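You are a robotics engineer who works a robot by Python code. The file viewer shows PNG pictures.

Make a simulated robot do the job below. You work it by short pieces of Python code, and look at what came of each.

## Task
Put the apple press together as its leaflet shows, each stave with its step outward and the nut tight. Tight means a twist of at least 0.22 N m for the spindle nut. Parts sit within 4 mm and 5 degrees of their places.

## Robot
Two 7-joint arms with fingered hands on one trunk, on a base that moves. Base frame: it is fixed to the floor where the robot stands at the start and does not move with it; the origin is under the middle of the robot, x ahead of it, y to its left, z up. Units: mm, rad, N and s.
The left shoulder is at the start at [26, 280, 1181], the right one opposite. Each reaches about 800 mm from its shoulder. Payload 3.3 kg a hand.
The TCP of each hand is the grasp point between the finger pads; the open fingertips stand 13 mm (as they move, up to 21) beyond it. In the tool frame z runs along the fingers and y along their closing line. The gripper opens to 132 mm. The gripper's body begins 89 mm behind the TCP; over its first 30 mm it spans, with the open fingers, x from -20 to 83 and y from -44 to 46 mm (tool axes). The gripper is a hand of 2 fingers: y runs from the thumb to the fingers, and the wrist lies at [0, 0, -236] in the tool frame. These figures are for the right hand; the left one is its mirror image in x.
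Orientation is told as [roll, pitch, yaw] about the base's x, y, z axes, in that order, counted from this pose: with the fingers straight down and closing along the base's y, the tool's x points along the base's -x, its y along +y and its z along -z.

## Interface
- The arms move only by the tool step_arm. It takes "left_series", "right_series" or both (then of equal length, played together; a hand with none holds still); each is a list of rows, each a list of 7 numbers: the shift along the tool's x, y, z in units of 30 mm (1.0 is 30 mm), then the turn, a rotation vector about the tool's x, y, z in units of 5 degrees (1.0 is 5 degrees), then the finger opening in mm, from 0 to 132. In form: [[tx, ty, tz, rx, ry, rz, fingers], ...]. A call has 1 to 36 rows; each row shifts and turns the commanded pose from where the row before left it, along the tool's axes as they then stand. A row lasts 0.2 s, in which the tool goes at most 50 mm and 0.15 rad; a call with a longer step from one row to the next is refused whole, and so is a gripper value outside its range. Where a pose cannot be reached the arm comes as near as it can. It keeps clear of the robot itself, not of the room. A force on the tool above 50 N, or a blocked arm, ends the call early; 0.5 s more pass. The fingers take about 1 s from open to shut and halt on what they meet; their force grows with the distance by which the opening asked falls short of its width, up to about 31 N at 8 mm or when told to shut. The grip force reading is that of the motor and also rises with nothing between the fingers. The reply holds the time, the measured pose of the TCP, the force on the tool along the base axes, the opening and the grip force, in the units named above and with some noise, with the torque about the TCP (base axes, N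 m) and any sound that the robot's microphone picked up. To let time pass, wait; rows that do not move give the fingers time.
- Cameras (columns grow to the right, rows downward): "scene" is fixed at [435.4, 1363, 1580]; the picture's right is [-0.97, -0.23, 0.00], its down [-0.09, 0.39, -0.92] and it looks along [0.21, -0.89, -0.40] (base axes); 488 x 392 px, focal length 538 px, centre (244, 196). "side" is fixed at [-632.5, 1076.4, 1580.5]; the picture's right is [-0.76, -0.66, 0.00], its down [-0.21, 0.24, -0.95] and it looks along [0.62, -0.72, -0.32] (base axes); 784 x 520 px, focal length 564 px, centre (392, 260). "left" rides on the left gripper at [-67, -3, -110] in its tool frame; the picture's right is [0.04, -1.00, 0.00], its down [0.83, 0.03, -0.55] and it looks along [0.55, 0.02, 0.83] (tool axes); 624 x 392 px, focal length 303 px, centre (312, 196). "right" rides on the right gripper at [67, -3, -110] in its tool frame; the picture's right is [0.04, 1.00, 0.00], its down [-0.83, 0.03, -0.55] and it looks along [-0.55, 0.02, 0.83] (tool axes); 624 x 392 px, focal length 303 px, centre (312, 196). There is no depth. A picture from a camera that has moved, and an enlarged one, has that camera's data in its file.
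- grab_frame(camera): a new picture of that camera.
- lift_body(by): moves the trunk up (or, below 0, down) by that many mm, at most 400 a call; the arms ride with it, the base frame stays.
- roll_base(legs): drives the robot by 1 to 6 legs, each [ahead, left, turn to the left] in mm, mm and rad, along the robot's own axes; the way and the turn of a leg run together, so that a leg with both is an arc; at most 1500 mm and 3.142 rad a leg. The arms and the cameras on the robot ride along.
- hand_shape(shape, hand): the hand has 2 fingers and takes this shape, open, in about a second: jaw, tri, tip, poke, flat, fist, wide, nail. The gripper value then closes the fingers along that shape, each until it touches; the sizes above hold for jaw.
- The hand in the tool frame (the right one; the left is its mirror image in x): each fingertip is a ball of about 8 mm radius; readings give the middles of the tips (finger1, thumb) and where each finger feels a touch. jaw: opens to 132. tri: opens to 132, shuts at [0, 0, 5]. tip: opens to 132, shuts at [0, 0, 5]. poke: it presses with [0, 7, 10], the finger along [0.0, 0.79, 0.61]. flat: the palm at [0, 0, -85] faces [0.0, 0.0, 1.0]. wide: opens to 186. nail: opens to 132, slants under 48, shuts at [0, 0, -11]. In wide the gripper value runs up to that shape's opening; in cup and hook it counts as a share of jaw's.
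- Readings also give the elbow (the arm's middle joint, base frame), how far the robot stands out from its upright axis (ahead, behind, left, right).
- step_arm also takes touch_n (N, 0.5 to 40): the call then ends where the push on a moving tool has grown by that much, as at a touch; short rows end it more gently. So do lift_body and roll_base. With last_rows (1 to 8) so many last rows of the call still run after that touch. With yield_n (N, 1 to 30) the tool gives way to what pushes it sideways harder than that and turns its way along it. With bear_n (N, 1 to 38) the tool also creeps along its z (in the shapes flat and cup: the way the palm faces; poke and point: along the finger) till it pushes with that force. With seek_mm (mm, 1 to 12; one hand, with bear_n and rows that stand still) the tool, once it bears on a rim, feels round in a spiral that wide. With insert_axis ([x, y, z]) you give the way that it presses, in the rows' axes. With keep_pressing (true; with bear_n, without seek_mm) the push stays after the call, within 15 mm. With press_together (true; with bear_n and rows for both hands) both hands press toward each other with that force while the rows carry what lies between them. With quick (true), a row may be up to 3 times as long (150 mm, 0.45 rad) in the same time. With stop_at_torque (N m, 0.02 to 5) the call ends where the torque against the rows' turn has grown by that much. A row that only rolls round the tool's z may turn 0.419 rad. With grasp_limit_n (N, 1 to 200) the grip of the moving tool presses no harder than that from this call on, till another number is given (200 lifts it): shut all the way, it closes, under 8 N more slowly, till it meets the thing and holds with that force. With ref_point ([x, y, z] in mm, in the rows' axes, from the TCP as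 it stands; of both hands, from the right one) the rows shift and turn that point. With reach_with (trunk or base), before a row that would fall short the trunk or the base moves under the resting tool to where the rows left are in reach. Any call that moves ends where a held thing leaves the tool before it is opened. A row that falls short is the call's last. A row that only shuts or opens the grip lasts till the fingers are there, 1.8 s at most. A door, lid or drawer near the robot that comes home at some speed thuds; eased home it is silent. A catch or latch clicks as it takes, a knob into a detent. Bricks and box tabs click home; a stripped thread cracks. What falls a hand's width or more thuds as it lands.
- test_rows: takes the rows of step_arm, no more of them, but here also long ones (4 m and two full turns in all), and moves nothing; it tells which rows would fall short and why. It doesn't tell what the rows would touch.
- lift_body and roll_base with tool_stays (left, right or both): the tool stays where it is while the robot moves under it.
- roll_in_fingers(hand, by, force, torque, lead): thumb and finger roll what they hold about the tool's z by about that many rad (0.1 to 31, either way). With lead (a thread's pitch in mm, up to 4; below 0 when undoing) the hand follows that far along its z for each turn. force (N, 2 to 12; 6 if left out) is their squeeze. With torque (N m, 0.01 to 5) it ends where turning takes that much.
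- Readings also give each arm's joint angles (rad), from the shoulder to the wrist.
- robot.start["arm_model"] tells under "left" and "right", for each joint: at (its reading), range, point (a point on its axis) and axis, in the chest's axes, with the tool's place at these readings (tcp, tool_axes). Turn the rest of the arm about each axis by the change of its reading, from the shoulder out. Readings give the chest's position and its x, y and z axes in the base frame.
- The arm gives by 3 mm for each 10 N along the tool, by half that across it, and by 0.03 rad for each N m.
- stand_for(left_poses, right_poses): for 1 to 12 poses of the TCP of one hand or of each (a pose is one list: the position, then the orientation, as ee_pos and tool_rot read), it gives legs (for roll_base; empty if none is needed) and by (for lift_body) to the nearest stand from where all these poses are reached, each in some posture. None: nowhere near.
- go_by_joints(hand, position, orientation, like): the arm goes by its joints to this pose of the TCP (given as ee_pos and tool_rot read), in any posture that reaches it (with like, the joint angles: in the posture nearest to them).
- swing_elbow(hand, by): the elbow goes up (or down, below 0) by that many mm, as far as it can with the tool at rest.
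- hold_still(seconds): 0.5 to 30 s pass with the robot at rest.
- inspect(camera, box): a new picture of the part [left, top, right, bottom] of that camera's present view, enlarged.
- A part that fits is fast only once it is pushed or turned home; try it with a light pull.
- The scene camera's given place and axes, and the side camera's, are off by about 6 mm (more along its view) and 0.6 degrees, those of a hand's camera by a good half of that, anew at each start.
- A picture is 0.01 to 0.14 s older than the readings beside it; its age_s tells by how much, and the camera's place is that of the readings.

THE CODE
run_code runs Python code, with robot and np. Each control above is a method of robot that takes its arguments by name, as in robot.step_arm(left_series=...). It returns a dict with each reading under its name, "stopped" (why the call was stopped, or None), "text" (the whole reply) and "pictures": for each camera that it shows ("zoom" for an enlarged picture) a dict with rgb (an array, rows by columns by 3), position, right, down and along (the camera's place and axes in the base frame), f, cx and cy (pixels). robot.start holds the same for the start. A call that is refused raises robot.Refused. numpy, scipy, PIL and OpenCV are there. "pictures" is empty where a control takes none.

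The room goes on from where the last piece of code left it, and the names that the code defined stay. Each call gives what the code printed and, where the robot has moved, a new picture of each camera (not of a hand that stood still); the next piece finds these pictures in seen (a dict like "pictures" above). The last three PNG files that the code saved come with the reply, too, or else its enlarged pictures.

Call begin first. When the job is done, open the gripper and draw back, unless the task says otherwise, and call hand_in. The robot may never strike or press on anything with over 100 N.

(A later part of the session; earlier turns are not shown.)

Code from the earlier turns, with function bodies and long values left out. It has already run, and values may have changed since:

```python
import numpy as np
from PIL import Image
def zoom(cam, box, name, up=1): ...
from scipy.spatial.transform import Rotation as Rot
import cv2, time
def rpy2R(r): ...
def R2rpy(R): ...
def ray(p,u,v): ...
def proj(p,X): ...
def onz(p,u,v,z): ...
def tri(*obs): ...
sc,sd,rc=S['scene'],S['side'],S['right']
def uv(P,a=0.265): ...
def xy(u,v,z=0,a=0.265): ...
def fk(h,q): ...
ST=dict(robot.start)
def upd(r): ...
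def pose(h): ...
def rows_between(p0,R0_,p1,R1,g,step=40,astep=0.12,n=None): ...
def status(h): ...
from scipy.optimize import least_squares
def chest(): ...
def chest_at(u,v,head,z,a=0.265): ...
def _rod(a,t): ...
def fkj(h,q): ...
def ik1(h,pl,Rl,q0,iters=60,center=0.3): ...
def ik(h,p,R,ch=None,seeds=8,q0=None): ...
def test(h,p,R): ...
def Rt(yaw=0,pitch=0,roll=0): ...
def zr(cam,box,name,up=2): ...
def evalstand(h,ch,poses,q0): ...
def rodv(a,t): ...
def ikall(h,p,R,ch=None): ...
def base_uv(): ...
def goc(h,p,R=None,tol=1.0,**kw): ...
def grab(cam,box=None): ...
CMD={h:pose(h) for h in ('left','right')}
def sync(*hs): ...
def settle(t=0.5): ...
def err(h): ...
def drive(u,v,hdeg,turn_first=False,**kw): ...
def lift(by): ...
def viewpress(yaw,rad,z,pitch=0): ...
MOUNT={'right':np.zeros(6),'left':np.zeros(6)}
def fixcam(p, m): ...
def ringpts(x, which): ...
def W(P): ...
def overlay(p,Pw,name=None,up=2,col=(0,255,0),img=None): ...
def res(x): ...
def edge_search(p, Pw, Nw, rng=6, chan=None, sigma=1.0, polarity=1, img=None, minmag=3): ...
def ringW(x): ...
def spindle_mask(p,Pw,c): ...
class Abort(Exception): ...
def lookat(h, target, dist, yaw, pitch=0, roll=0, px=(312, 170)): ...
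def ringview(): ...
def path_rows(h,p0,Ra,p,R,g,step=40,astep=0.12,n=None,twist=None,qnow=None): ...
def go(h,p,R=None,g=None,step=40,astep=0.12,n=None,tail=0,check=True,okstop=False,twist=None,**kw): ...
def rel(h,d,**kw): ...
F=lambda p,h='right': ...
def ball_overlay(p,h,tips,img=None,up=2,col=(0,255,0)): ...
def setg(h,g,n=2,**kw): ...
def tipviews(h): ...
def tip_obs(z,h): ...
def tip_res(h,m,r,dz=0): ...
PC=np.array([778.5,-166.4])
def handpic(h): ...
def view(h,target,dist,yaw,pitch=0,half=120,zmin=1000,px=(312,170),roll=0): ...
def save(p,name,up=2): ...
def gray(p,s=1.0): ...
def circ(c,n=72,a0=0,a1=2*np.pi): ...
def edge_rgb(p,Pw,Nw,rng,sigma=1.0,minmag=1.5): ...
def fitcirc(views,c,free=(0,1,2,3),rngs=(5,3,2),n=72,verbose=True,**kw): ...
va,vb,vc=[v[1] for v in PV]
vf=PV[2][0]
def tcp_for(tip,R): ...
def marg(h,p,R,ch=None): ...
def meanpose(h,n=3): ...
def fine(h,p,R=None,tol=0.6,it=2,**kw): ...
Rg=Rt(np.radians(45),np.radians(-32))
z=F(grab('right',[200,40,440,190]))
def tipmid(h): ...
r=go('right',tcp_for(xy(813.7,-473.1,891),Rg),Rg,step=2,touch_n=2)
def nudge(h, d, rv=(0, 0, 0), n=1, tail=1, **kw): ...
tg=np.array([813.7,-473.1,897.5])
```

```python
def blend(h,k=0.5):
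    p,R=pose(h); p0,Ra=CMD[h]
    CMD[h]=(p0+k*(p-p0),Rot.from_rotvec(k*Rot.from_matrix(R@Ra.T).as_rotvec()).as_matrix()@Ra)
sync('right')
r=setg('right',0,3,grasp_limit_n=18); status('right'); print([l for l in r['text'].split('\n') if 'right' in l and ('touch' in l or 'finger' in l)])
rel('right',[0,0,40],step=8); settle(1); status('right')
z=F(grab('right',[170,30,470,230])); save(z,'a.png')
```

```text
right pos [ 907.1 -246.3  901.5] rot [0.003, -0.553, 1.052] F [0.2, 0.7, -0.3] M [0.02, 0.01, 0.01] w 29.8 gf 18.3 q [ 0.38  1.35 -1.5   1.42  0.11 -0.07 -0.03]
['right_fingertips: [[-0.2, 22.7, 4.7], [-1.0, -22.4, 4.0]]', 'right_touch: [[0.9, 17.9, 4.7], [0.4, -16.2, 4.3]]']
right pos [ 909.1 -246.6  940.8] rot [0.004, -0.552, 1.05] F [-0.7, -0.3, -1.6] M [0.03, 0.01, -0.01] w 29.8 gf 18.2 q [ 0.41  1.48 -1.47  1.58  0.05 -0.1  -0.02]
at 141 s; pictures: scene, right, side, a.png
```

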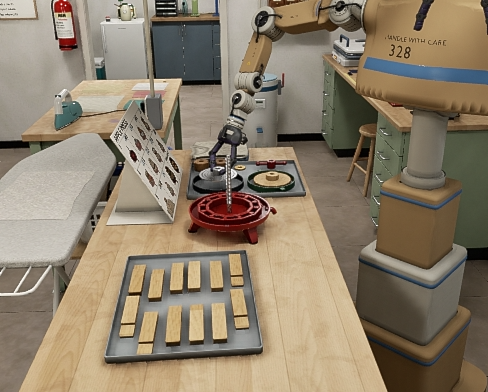

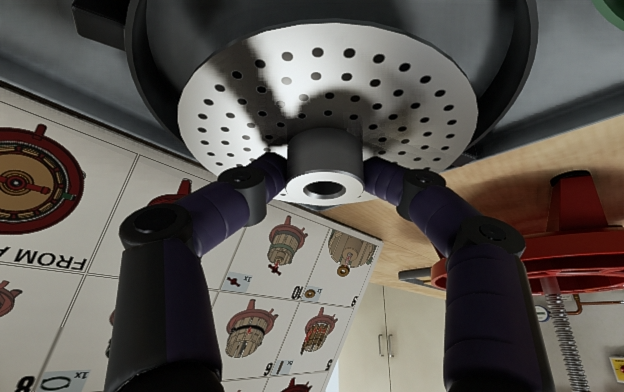

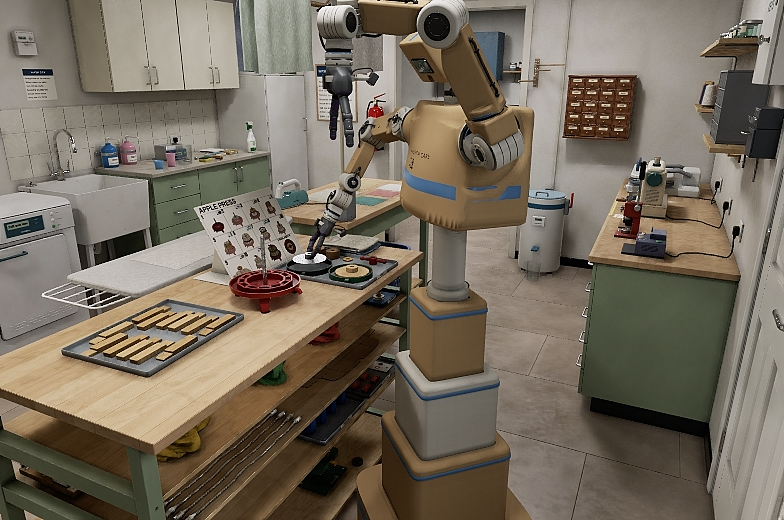

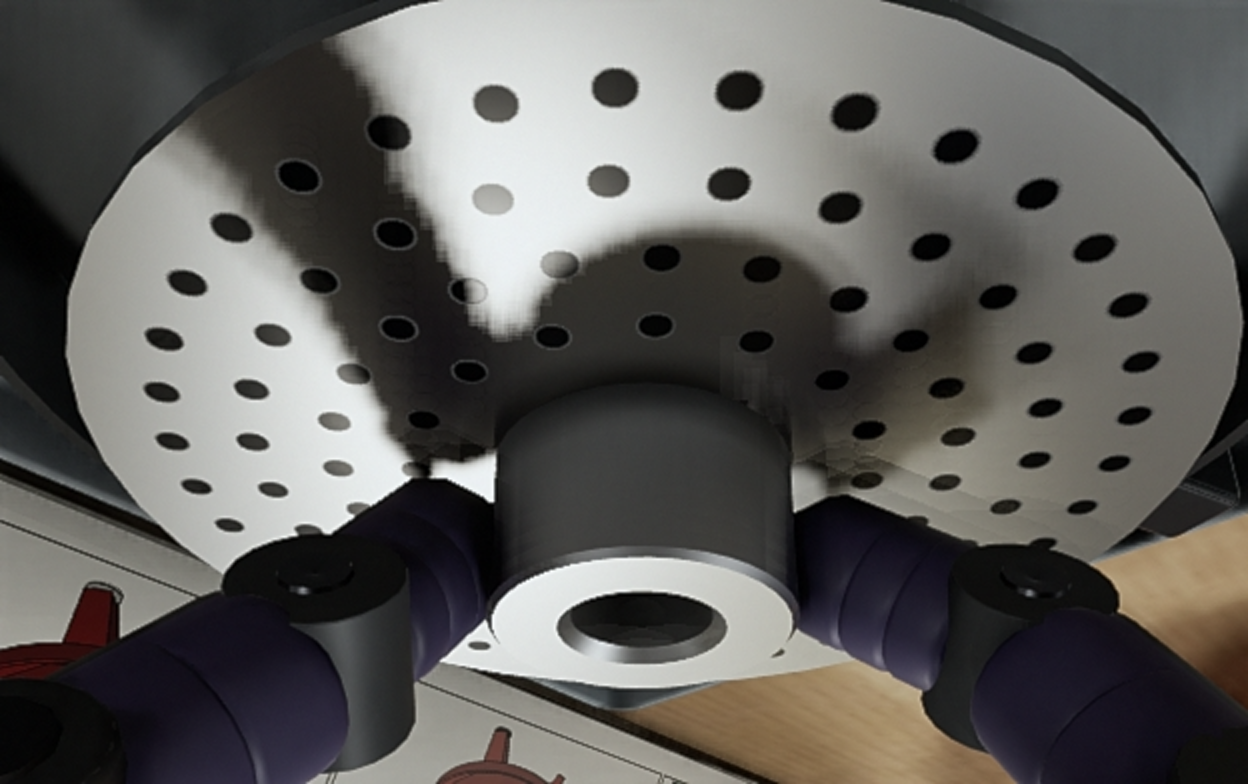

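```python
dd=fitcirc([va,vb],[813.5,-473.1,887,61.5],rngs=(4,3,2),free=(2,3))
def revpts(y,circles,n=72):
    Rr=Rot.from_rotvec([y[3],y[4],0]).as_matrix(); P=[];N=[];Tn=[]
    for hh,r in circles:
        a=np.linspace(0,2*np.pi,n,endpoint=False); er=np.c_[np.cos(a),np.sin(a),0*a]; et=np.c_[-np.sin(a),np.cos(a),0*a]
        P.append((er*r+[0,0,hh])@Rr.T+y[:3]);N.append(er@Rr.T);Tn.append(et@Rr.T)
    return W(np.vstack(P)),(W(np.vstack(N)),W(np.vstack(Tn)))
def fitrev(views,y,circles,rngs=(10,6,3,2),free=(0,1,2,3,4),n=72):
    y=np.array(y,float);free=list(free)
    for rng in rngs:
        Pw,Nw=revpts(y,circles,n);obs=[(p,)+edge_rgb(p,Pw,Nw,rng,minmag=3) for p in views]
        def f(w):
            z=y.copy();z[free]=w;P=revpts(z,circles,n)[0]
            return np.concatenate([np.einsum('ij,ij->i',proj(p,P)-tq,nn)[ok] for p,tq,nn,ok in obs])
        s=least_squares(f,y[free],loss='cauchy',f_scale=0.6,x_scale=np.array([1,1,1,.02,.02])[free]);y[free]=s.x
    print('rev',y[:3],np.degrees(y[3:]),len(s.fun),np.median(np.abs(s.fun)).round(2))
    return y
SIEVE=[(0,9.32),(0,16.0),(dd[2]-905.3,dd[3])]
t=tipmid('right'); y=fitrev([z],np.r_[t+[0,0,7.6],0,0],SIEVE,rngs=(14,10,6,3,2)); print(t, y[:3]-t)
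overlay(z,revpts(y,SIEVE)[0],'a.png')
```

```text
circle [ 813.5  -473.1   887.37   62.08] 105 0.64
rev [ 812.31 -475.27  946.3 ] [0.62 1.47] 146 0.53
[ 814.62 -474.23  936.54] [-2.31 -1.04  9.75]
at 141 s; pictures: a.png
```

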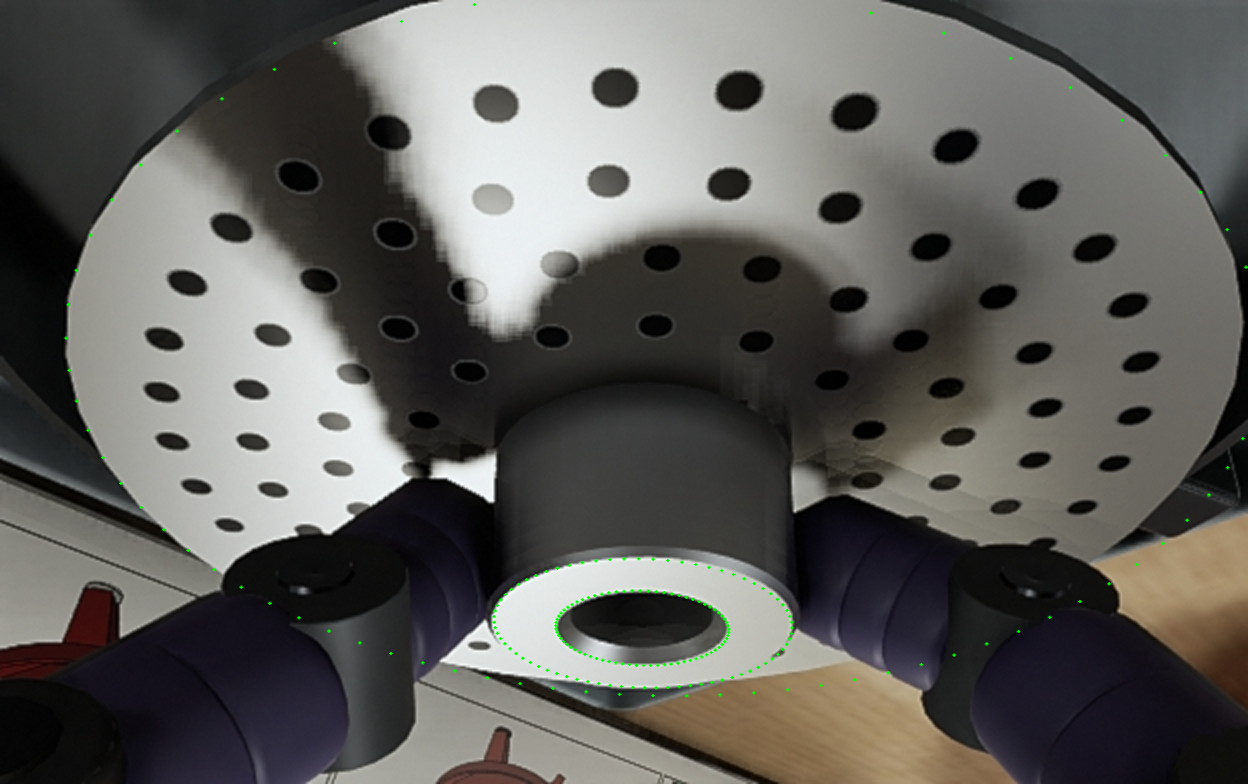

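```python
blend('right')
go('right',tcp_for(xy(813,-473,1140),Rg),Rg,step=25)
go('right',tcp_for(xy(*PC,1140),Rg),Rg,step=25); settle(1); blend('right')
go('right',tcp_for(xy(*PC,1122),Rg),Rg,step=6); settle(1); print(tipmid('right'),err('right')); status('right')
def fixedviews(P,half=35,name='a.png',marks=None):
    ims=[];out=[]
    for cam,p0 in (('scene',sc),('side',sd)):
        c=proj(fixcam(p0,MOUNT.get(cam,np.zeros(6))),P); d=np.linalg.norm(P-np.array(p0['position'])); s=max(half*p0['f']/d,p0['rgb'].shape[1]/12)
        z=fixcam(grab(cam,[c[0]-s,c[1]-s*0.66,c[0]+s,c[1]+s*0.66]),MOUNT.get(cam,np.zeros(6))); out.append(z)
        im=overlay(z,marks if marks is not None else np.zeros((0,3)),up=2) if marks is not None else cv2.resize(z['rgb'],None,fx=2,fy=2,interpolation=cv2.INTER_CUBIC)
        ims.append(im)
    H=max(i.shape[0] for i in ims); ims=[np.pad(i,((0,H-i.shape[0]),(0,0),(0,0))) for i in ims]
    ims[1]=ims[1][:,ims[1].shape[1]//2-500:ims[1].shape[1]//2+500]
    Image.fromarray(np.hstack(ims)).save(name); return out
fv=fixedviews(xy(*PC,1100),marks=np.array([xy(*PC,zz) for zz in range(1030,1150,10)]))
```

```text
[ 779.44 -166.02 1123.57] (array([0.94, 0.36, 1.56]), array([0.25, 0.03, 0.01]))
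right pos [ 794.4   41.6 1127.8] rot [0.003, -0.562, 1.049] F [0.2, 0.4, -2.0] M [-0.06, 0.0, -0.01] w 29.6 gf 18.0 q [ 1.3   0.9  -1.31  1.84 -1.26 -0.58  0.78]
at 149 s; pictures: scene, right, side, a.png
```

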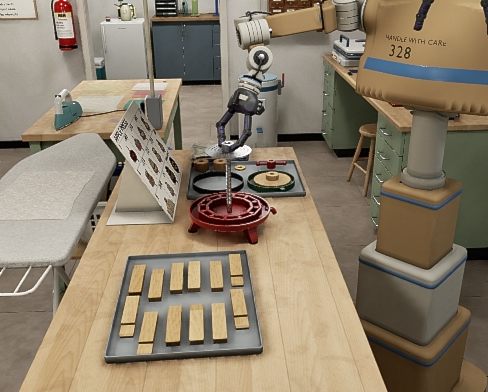

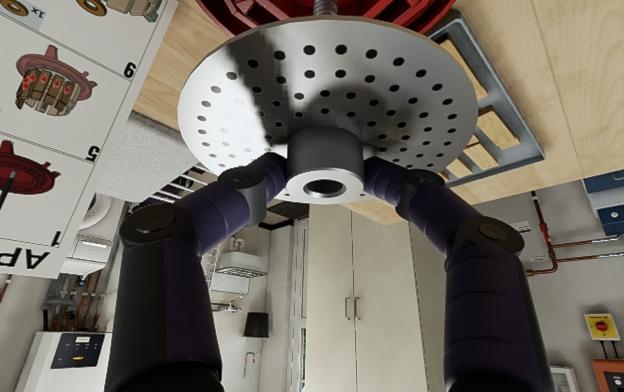

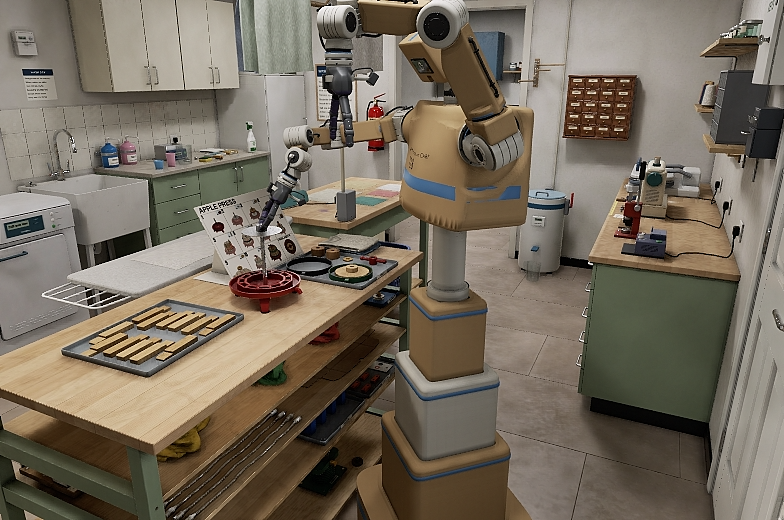

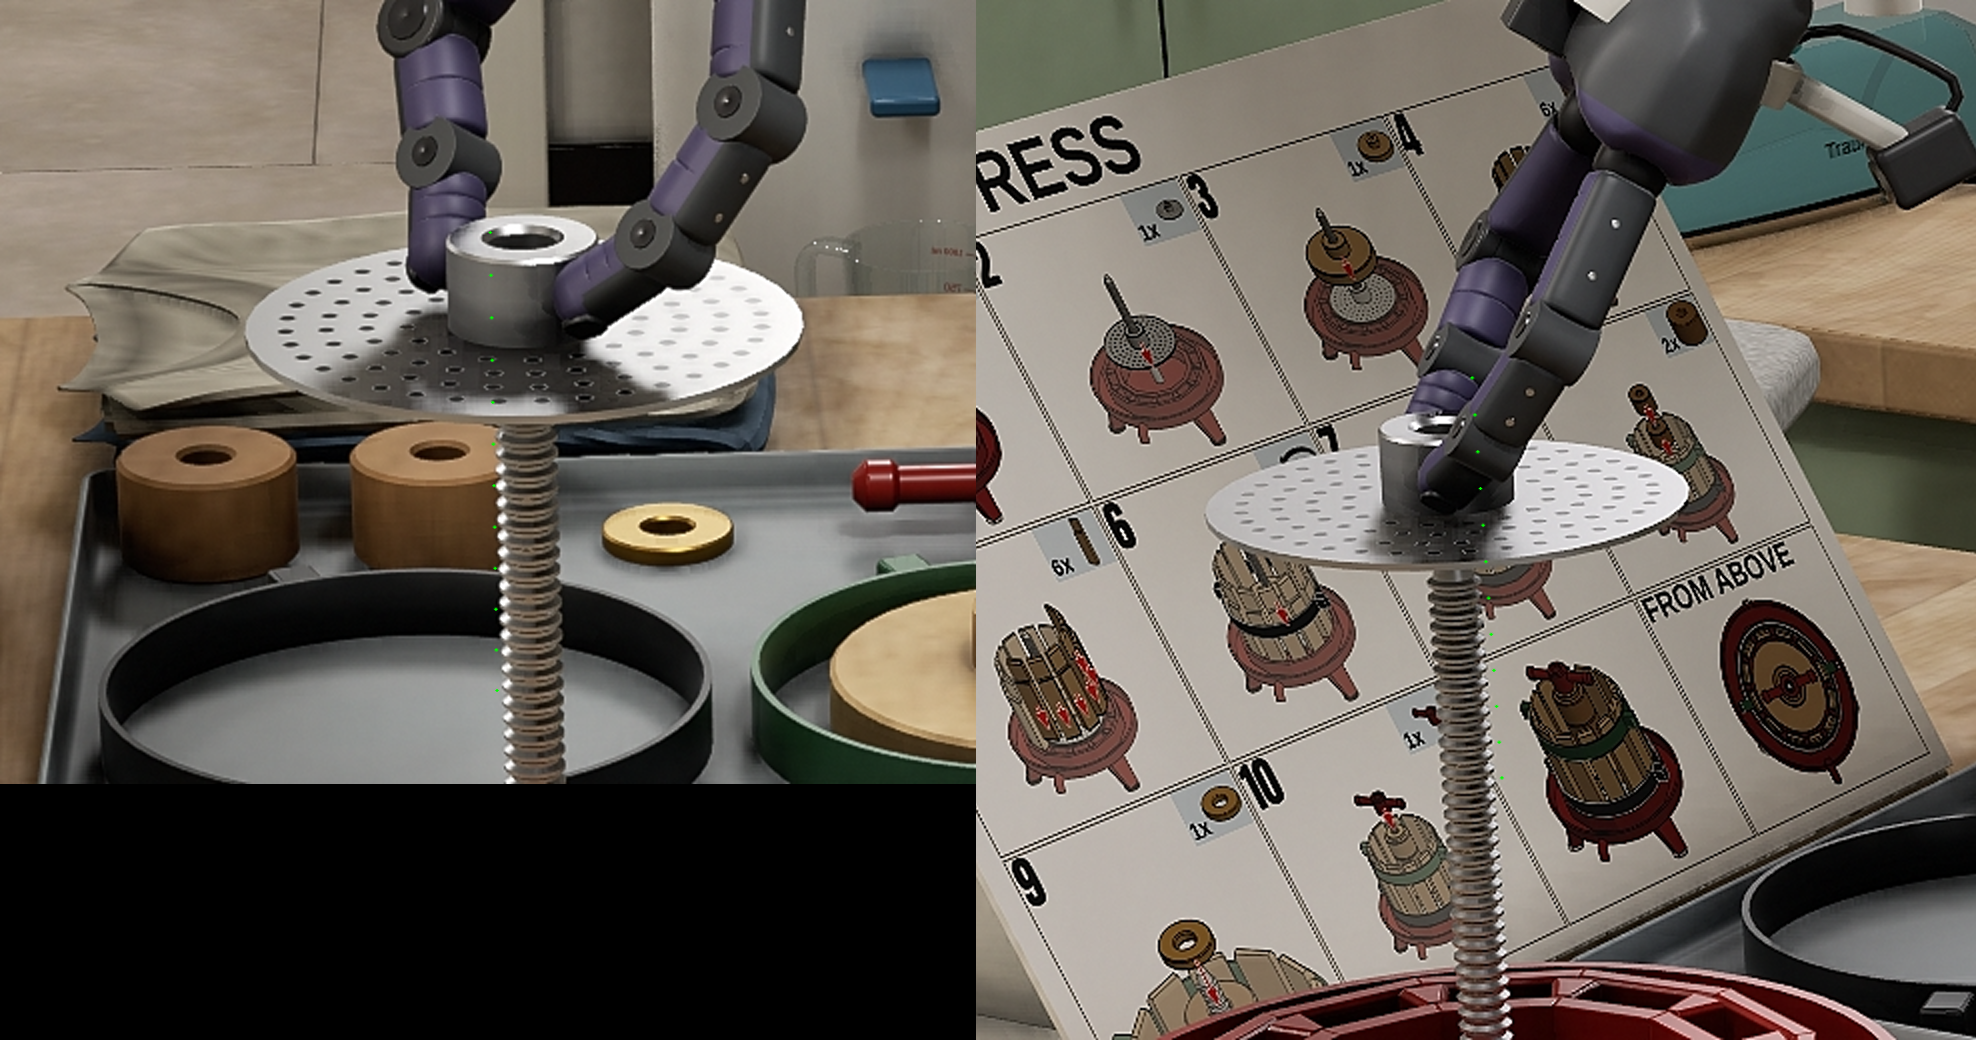

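```python
r=go('right',tcp_for(xy(*PC,1085),Rg),Rg,step=3,touch_n=5); print(tipmid('right')); status('right')
if not r['stopped']:
    r=go('right',tcp_for(xy(*PC,1020),Rg),Rg,step=5,touch_n=6); print(tipmid('right')); status('right')
fv=fixedviews(xy(*PC,1050),half=110)
```

```text
[ 779.46 -166.34 1085.77]
right pos [ 794.5   41.3 1090. ] rot [0.003, -0.562, 1.049] F [0.1, -0.2, -2.2] M [-0.02, 0.02, 0.02] w 29.6 gf 18.1 q [ 1.2   0.9  -1.33  1.8  -1.12 -0.64  0.68]
[ 778.39 -166.46 1021.57]
right pos [ 793.5   40.9 1025.8] rot [0.003, -0.562, 1.049] F [0.2, -0.3, -0.8] M [0.02, -0.03, -0.03] w 29.5 gf 18.2 q [ 1.06  0.88 -1.39  1.69 -0.85 -0.68  0.48]
at 156 s; pictures: scene, right, side, a.png
```

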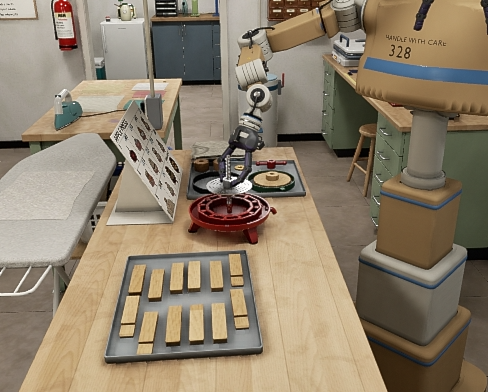

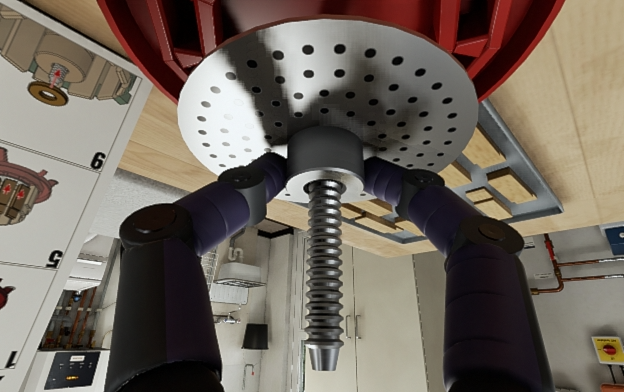

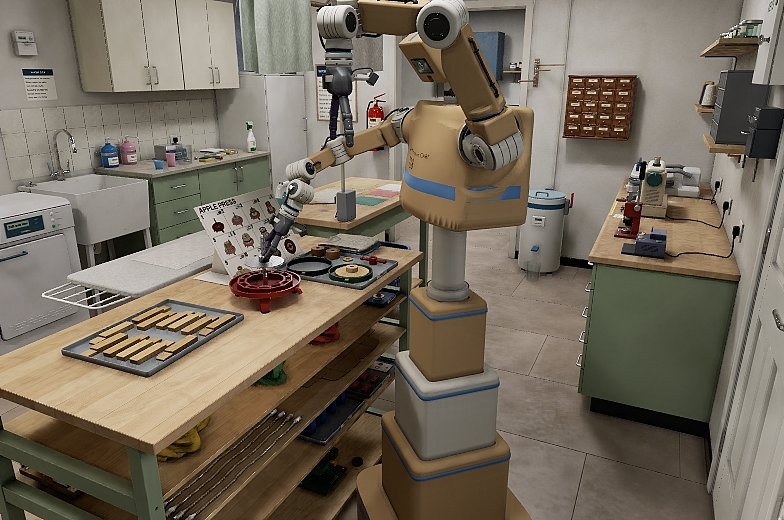

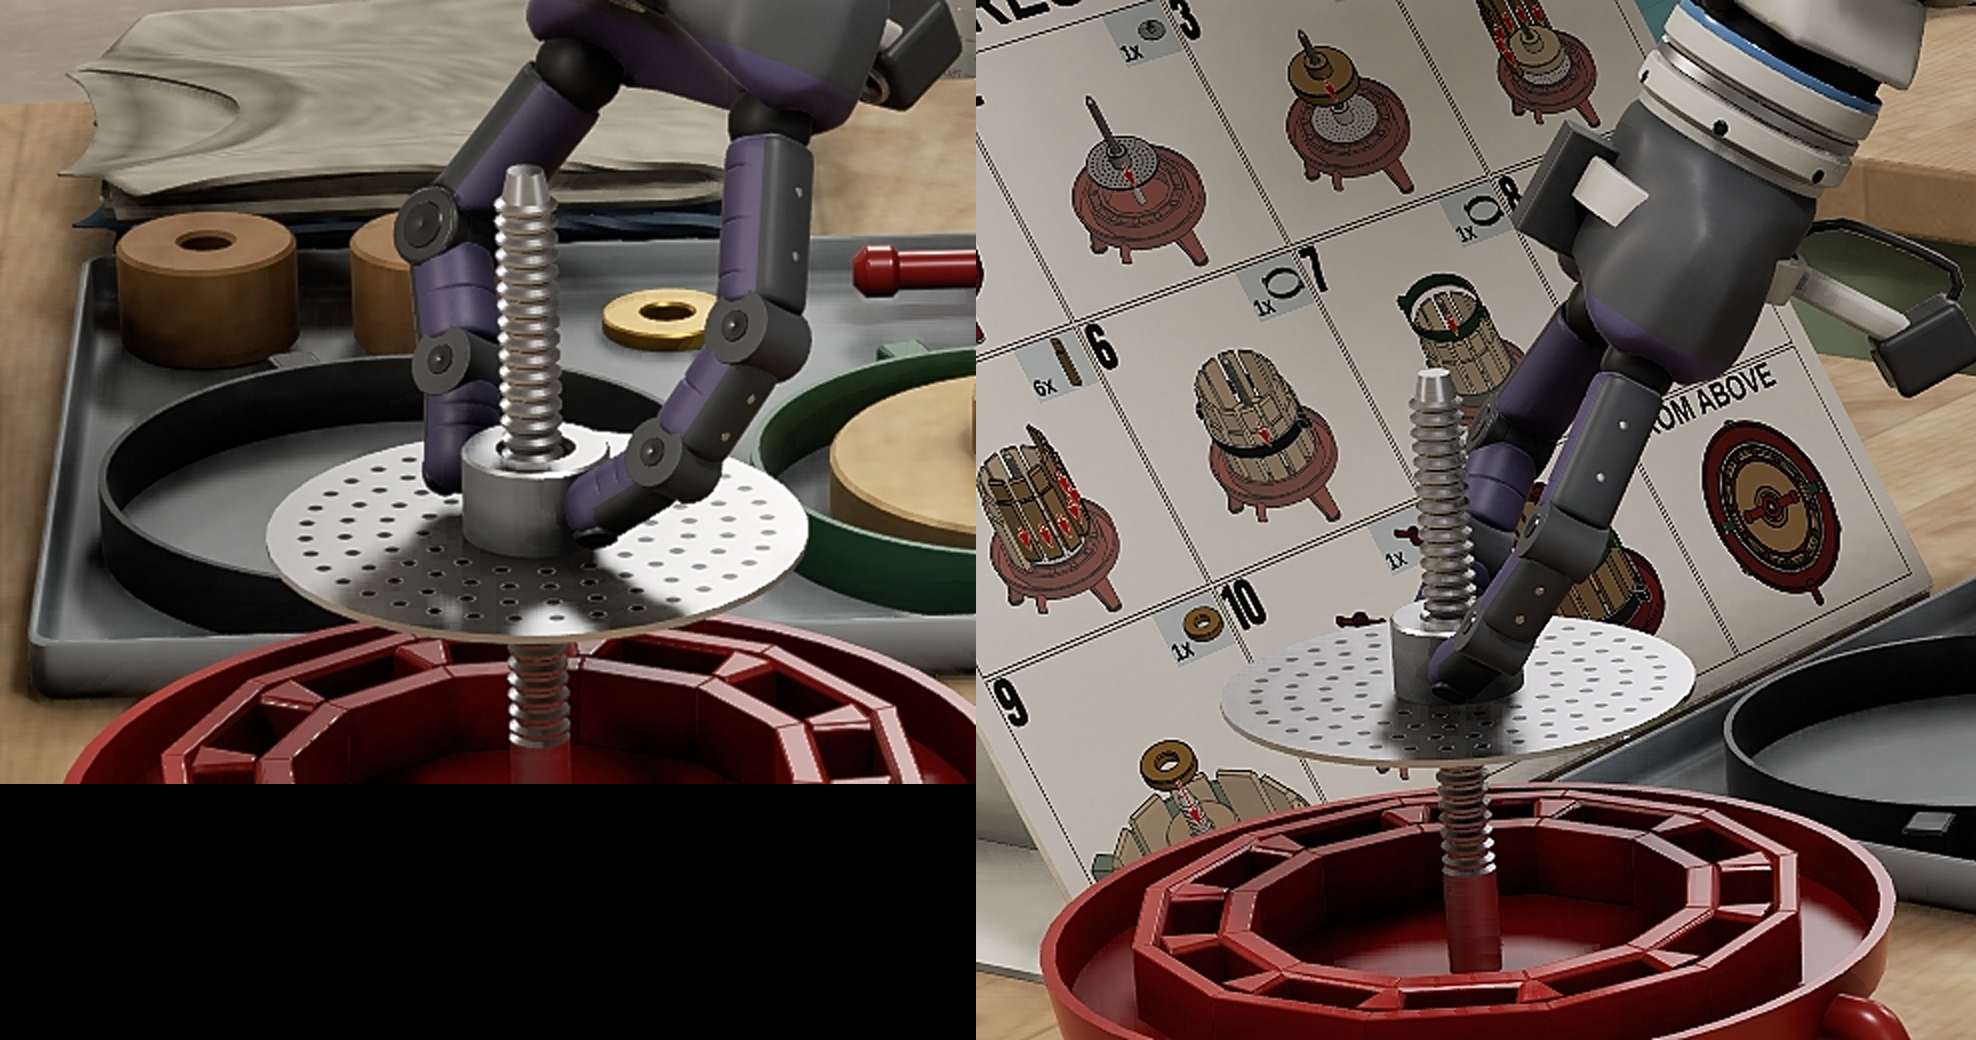

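```python
r=go('right',tcp_for(xy(*PC,970),Rg),Rg,step=5,touch_n=6); print(tipmid('right'))
if not r['stopped']:
    r=go('right',tcp_for(xy(*PC,952),Rg),Rg,step=2,touch_n=5); print(tipmid('right')); 
settle(); status('right')
fv=fixedviews(xy(*PC,990),half=110)
```

```text
[ 778.19 -165.68  972.67]
STOPPED: stopped in row 7 (right hand): the force on the tool changed by as much as was asked; the commanded pose now lies on the row's line, as far along as the tool got
[ 779.97 -164.82  963.97]
right pos [794.6  42.9 968.2] rot [0.003, -0.562, 1.049] F [-0.2, 0.8, 0.6] M [-0.01, -0.02, 0.01] w 29.7 gf 18.4 q [ 0.96  0.82 -1.48  1.53 -0.6  -0.65  0.32]
at 161 s; pictures: scene, right, side, a.png
```

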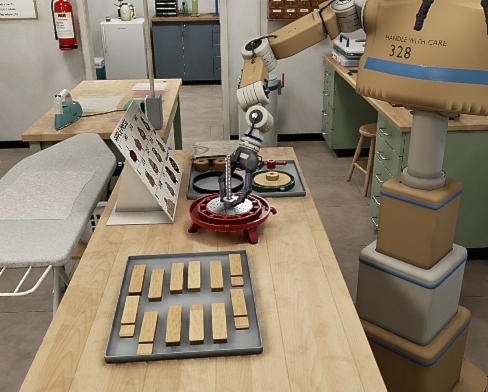

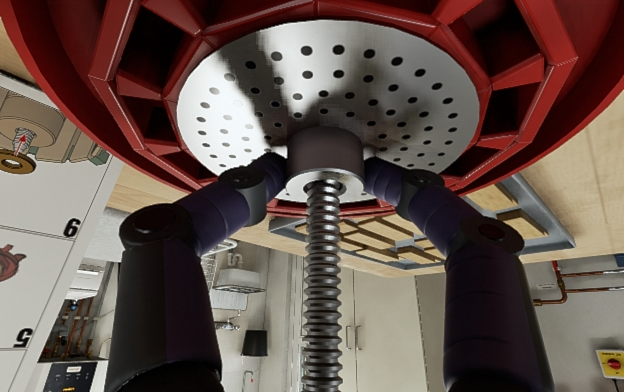

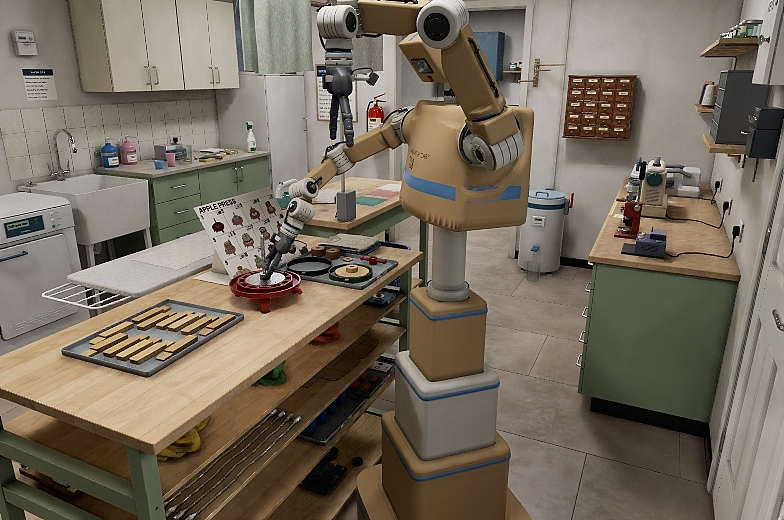

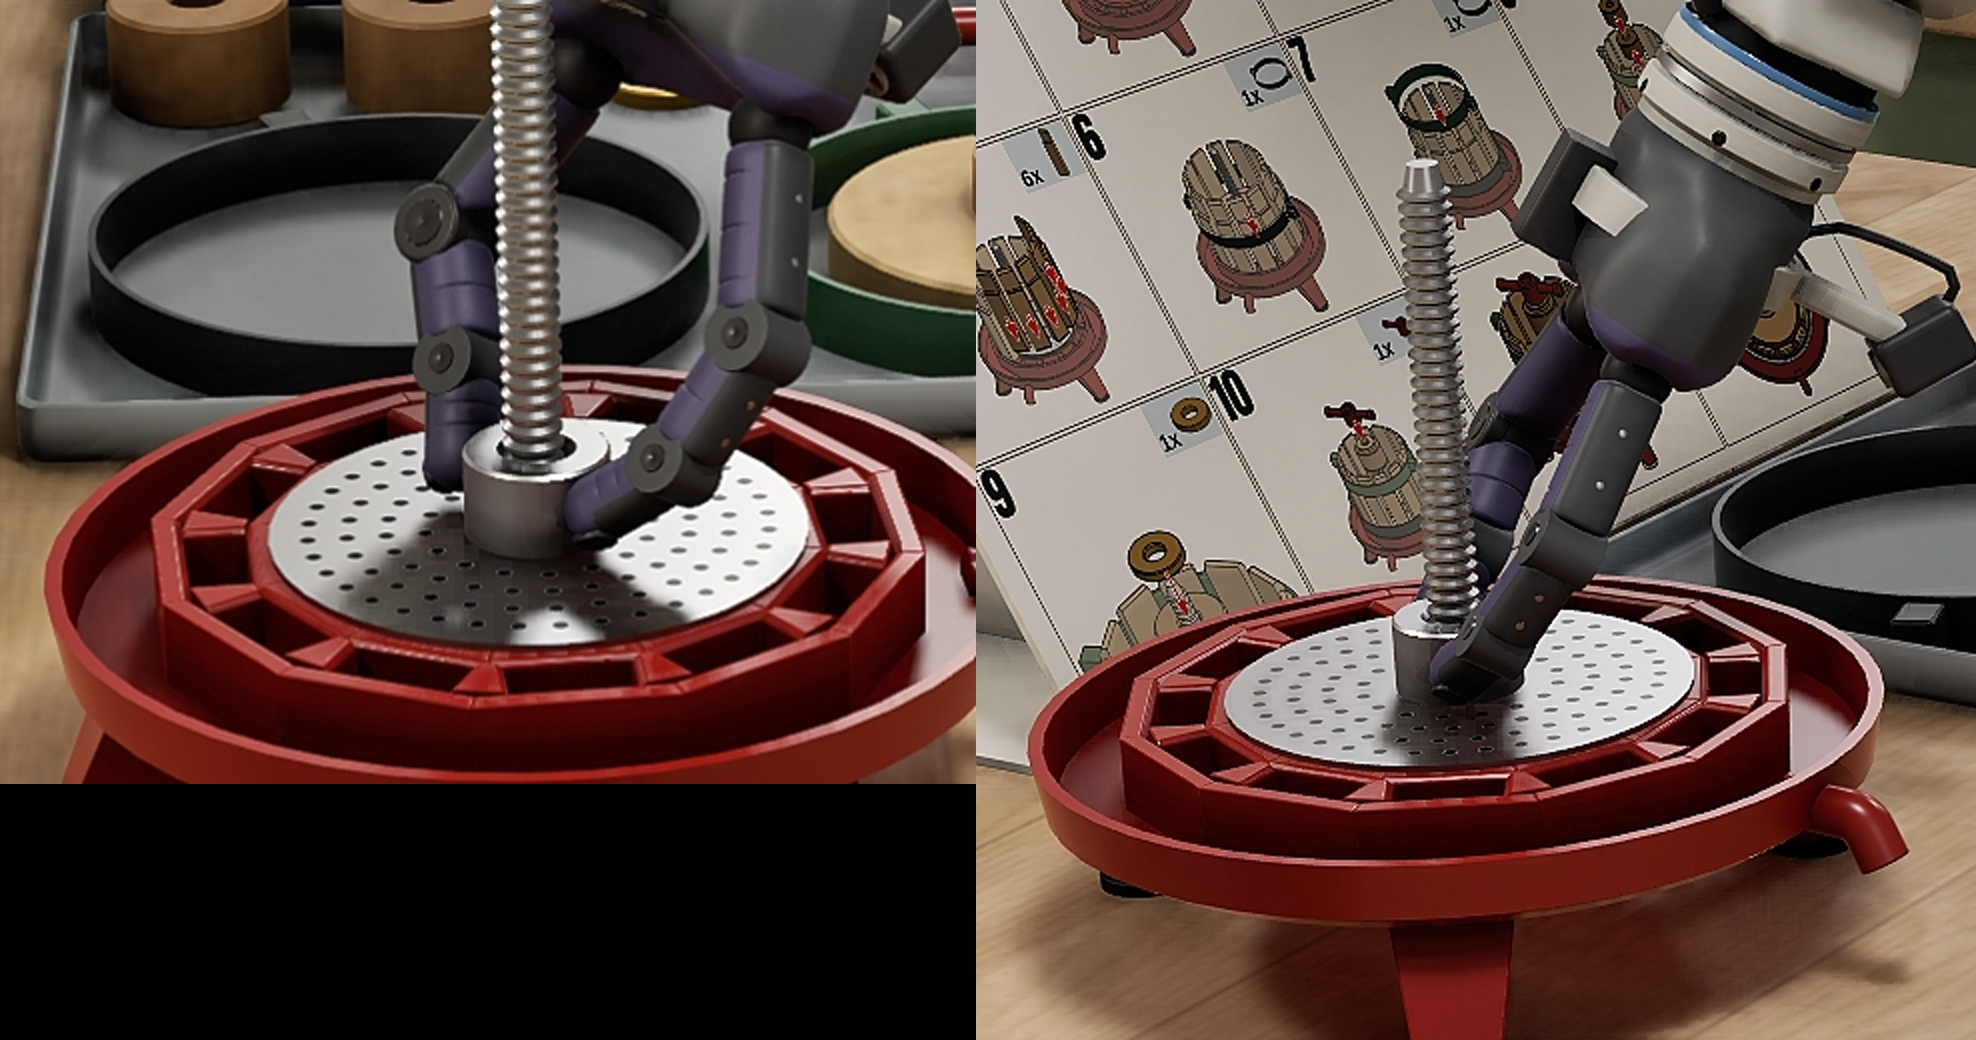

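```python
setg('right',54,2,grasp_limit_n=200)
go('right',CMD['right'][0]-Rg[:,2]*60+[0,0,10],step=15)
go('right',xy(700,-290,1060),Rt(np.radians(70),np.radians(-20)),g=132)
WV=[]
for dist,yaw,pitch in ((280,130,0),(280,80,10)):
    print(uv(lookat('right',xy(632,-476,910),dist,yaw,pitch)[0]))
    try:
        WV.append(view('right',xy(632,-476,910),dist,yaw,pitch,half=150)); status('right')
    except Abort as e: print(e)
for i,w in enumerate(WV): save(w[1],'ab'[i]+'.png')
```

```text
[ 676.59 -526.21 1045.74]
right pos [ 790.1 -331.4 1045.7] rot [-0.001, -0.001, 2.534] F [0.0, -0.3, 0.2] M [0.0, -0.01, -0.01] w 131.5 gf 0.2 q [ 0.95  1.74 -1.43  2.16 -1.11 -0.17 -1.1 ]
[ 626.47 -518.22 1055.33]
right pos [ 739.4 -337.8 1055. ] rot [0.003, 0.177, 1.664] F [0.0, -0.1, -0.3] M [-0.03, 0.03, 0.04] w 131.5 gf 0.0 q [ 0.94  1.55 -1.33  2.36 -1.48 -0.25  0.2 ]
at 171 s; pictures: scene, right, side, a.png, b.png
```

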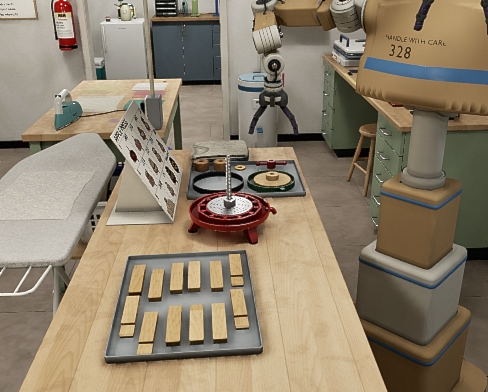

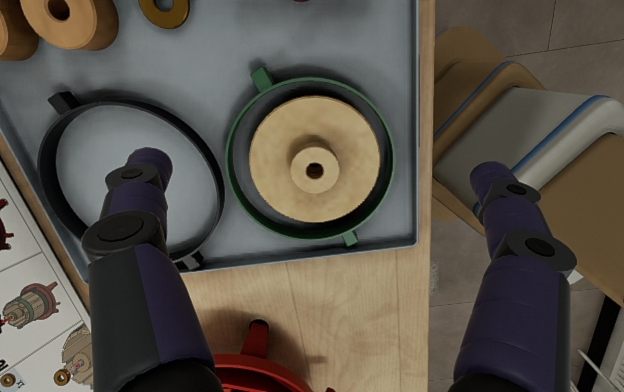

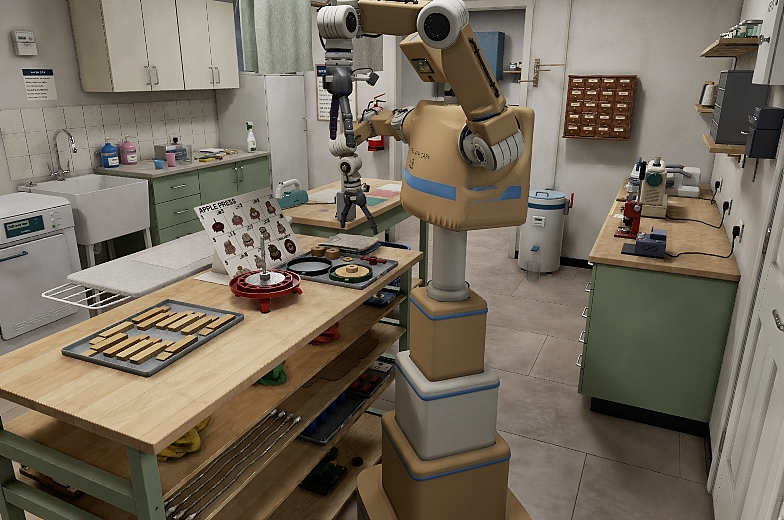

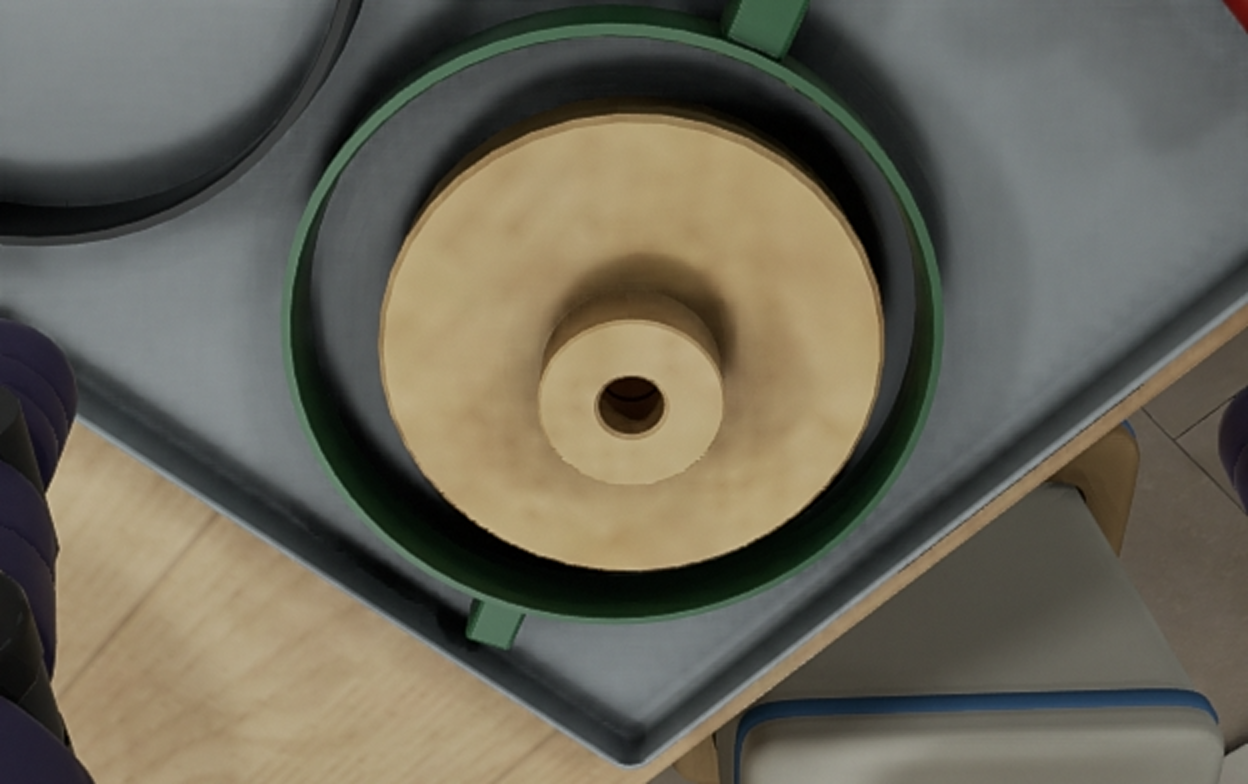

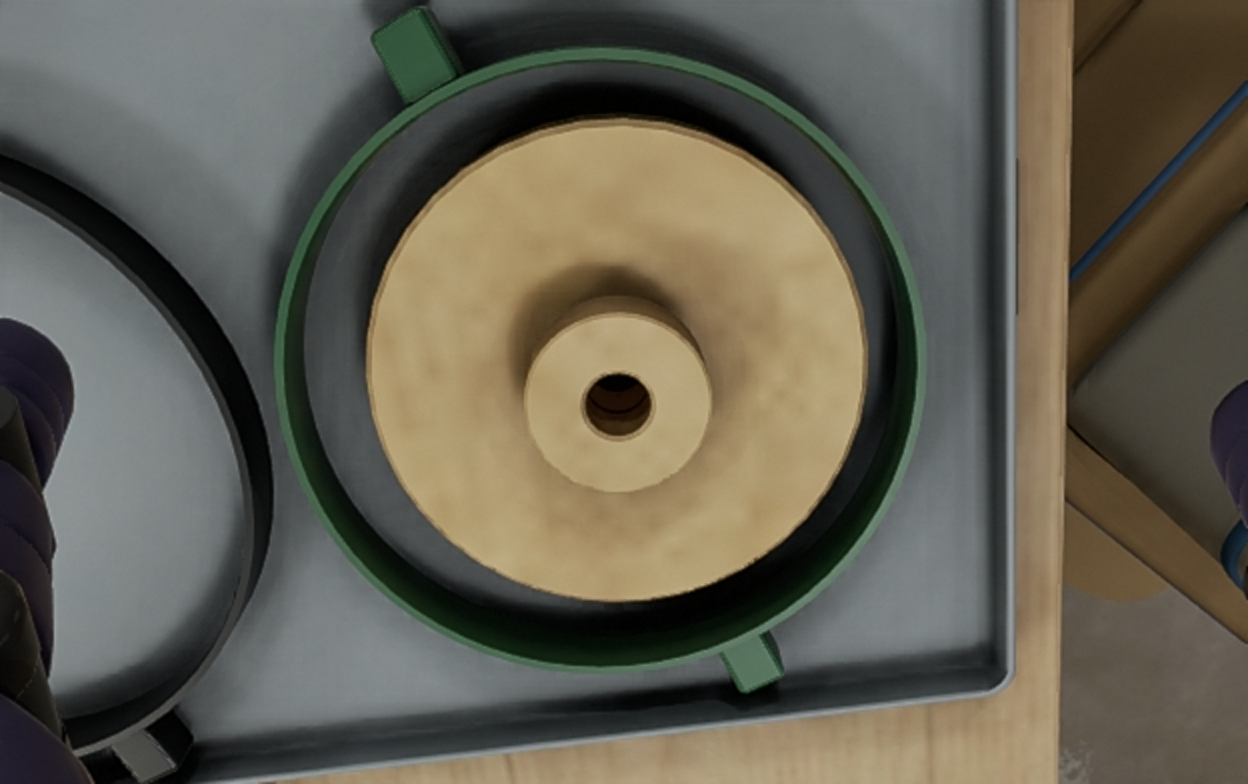

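```python
wa,wb=WV[0][1],WV[1][1]
X,e=tri((wa,631/2,404/2),(wb,618/2,404/2),(vf,245,62));wh=uv(X);print(wh,e)
c1=fitcirc([wa,wb],list(wh)+[21.5],rngs=(4,2))
c2=fitcirc([wa,wb],[wh[0],wh[1],wh[2]-17,61],rngs=(6,4,2))
gi=fitcirc([wa,wb],[635,-475,903,78],rngs=(6,4,2))
go_=fitcirc([wa,wb],[635,-475,903,81.5],rngs=(3,2))
ims=[overlay(p,np.vstack([circ(c)[0] for c in (c1,c2,gi,go_)]),up=1.5) for p in (wa,wb)]
Image.fromarray(np.hstack(ims)).save('a.png')
Rg=Rt(np.radians(85),np.radians(-32))
go('right',tcp_for(xy(wh[0],wh[1],950),Rg),Rg,g=64); settle(1); blend('right'); status('right')
z=F(grab('right',[200,40,440,190])); c=fitcirc([z],c1,free=(0,1),rngs=(6,3))
overlay(z,np.vstack([circ(c)[0] for c in (c1,c2)]),'b.png')
```

```text
[ 632.85 -476.97  918.76] [1.4, 1.1, 1.0]
circle [ 633.75 -477.3   921.76   21.72] 100 0.4
circle [ 634.24 -480.18  905.52   60.61] 97 0.19
circle [ 636.64 -475.98  903.21   77.66] 99 0.16
circle [ 636.39 -475.64  903.44   80.18] 88 0.36
right pos [ 735.6 -300.   953.5] rot [0.001, -0.556, 1.748] F [0.1, 0.2, -0.1] M [-0.01, 0.0, 0.0] w 63.6 gf 0.0 q [ 0.6   1.62 -2.02  1.91  0.27  0.07 -0.72]
circle [ 633.68 -478.57  921.76   21.72] 12 1.23
at 174 s; pictures: scene, right, side, a.png, b.png
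```

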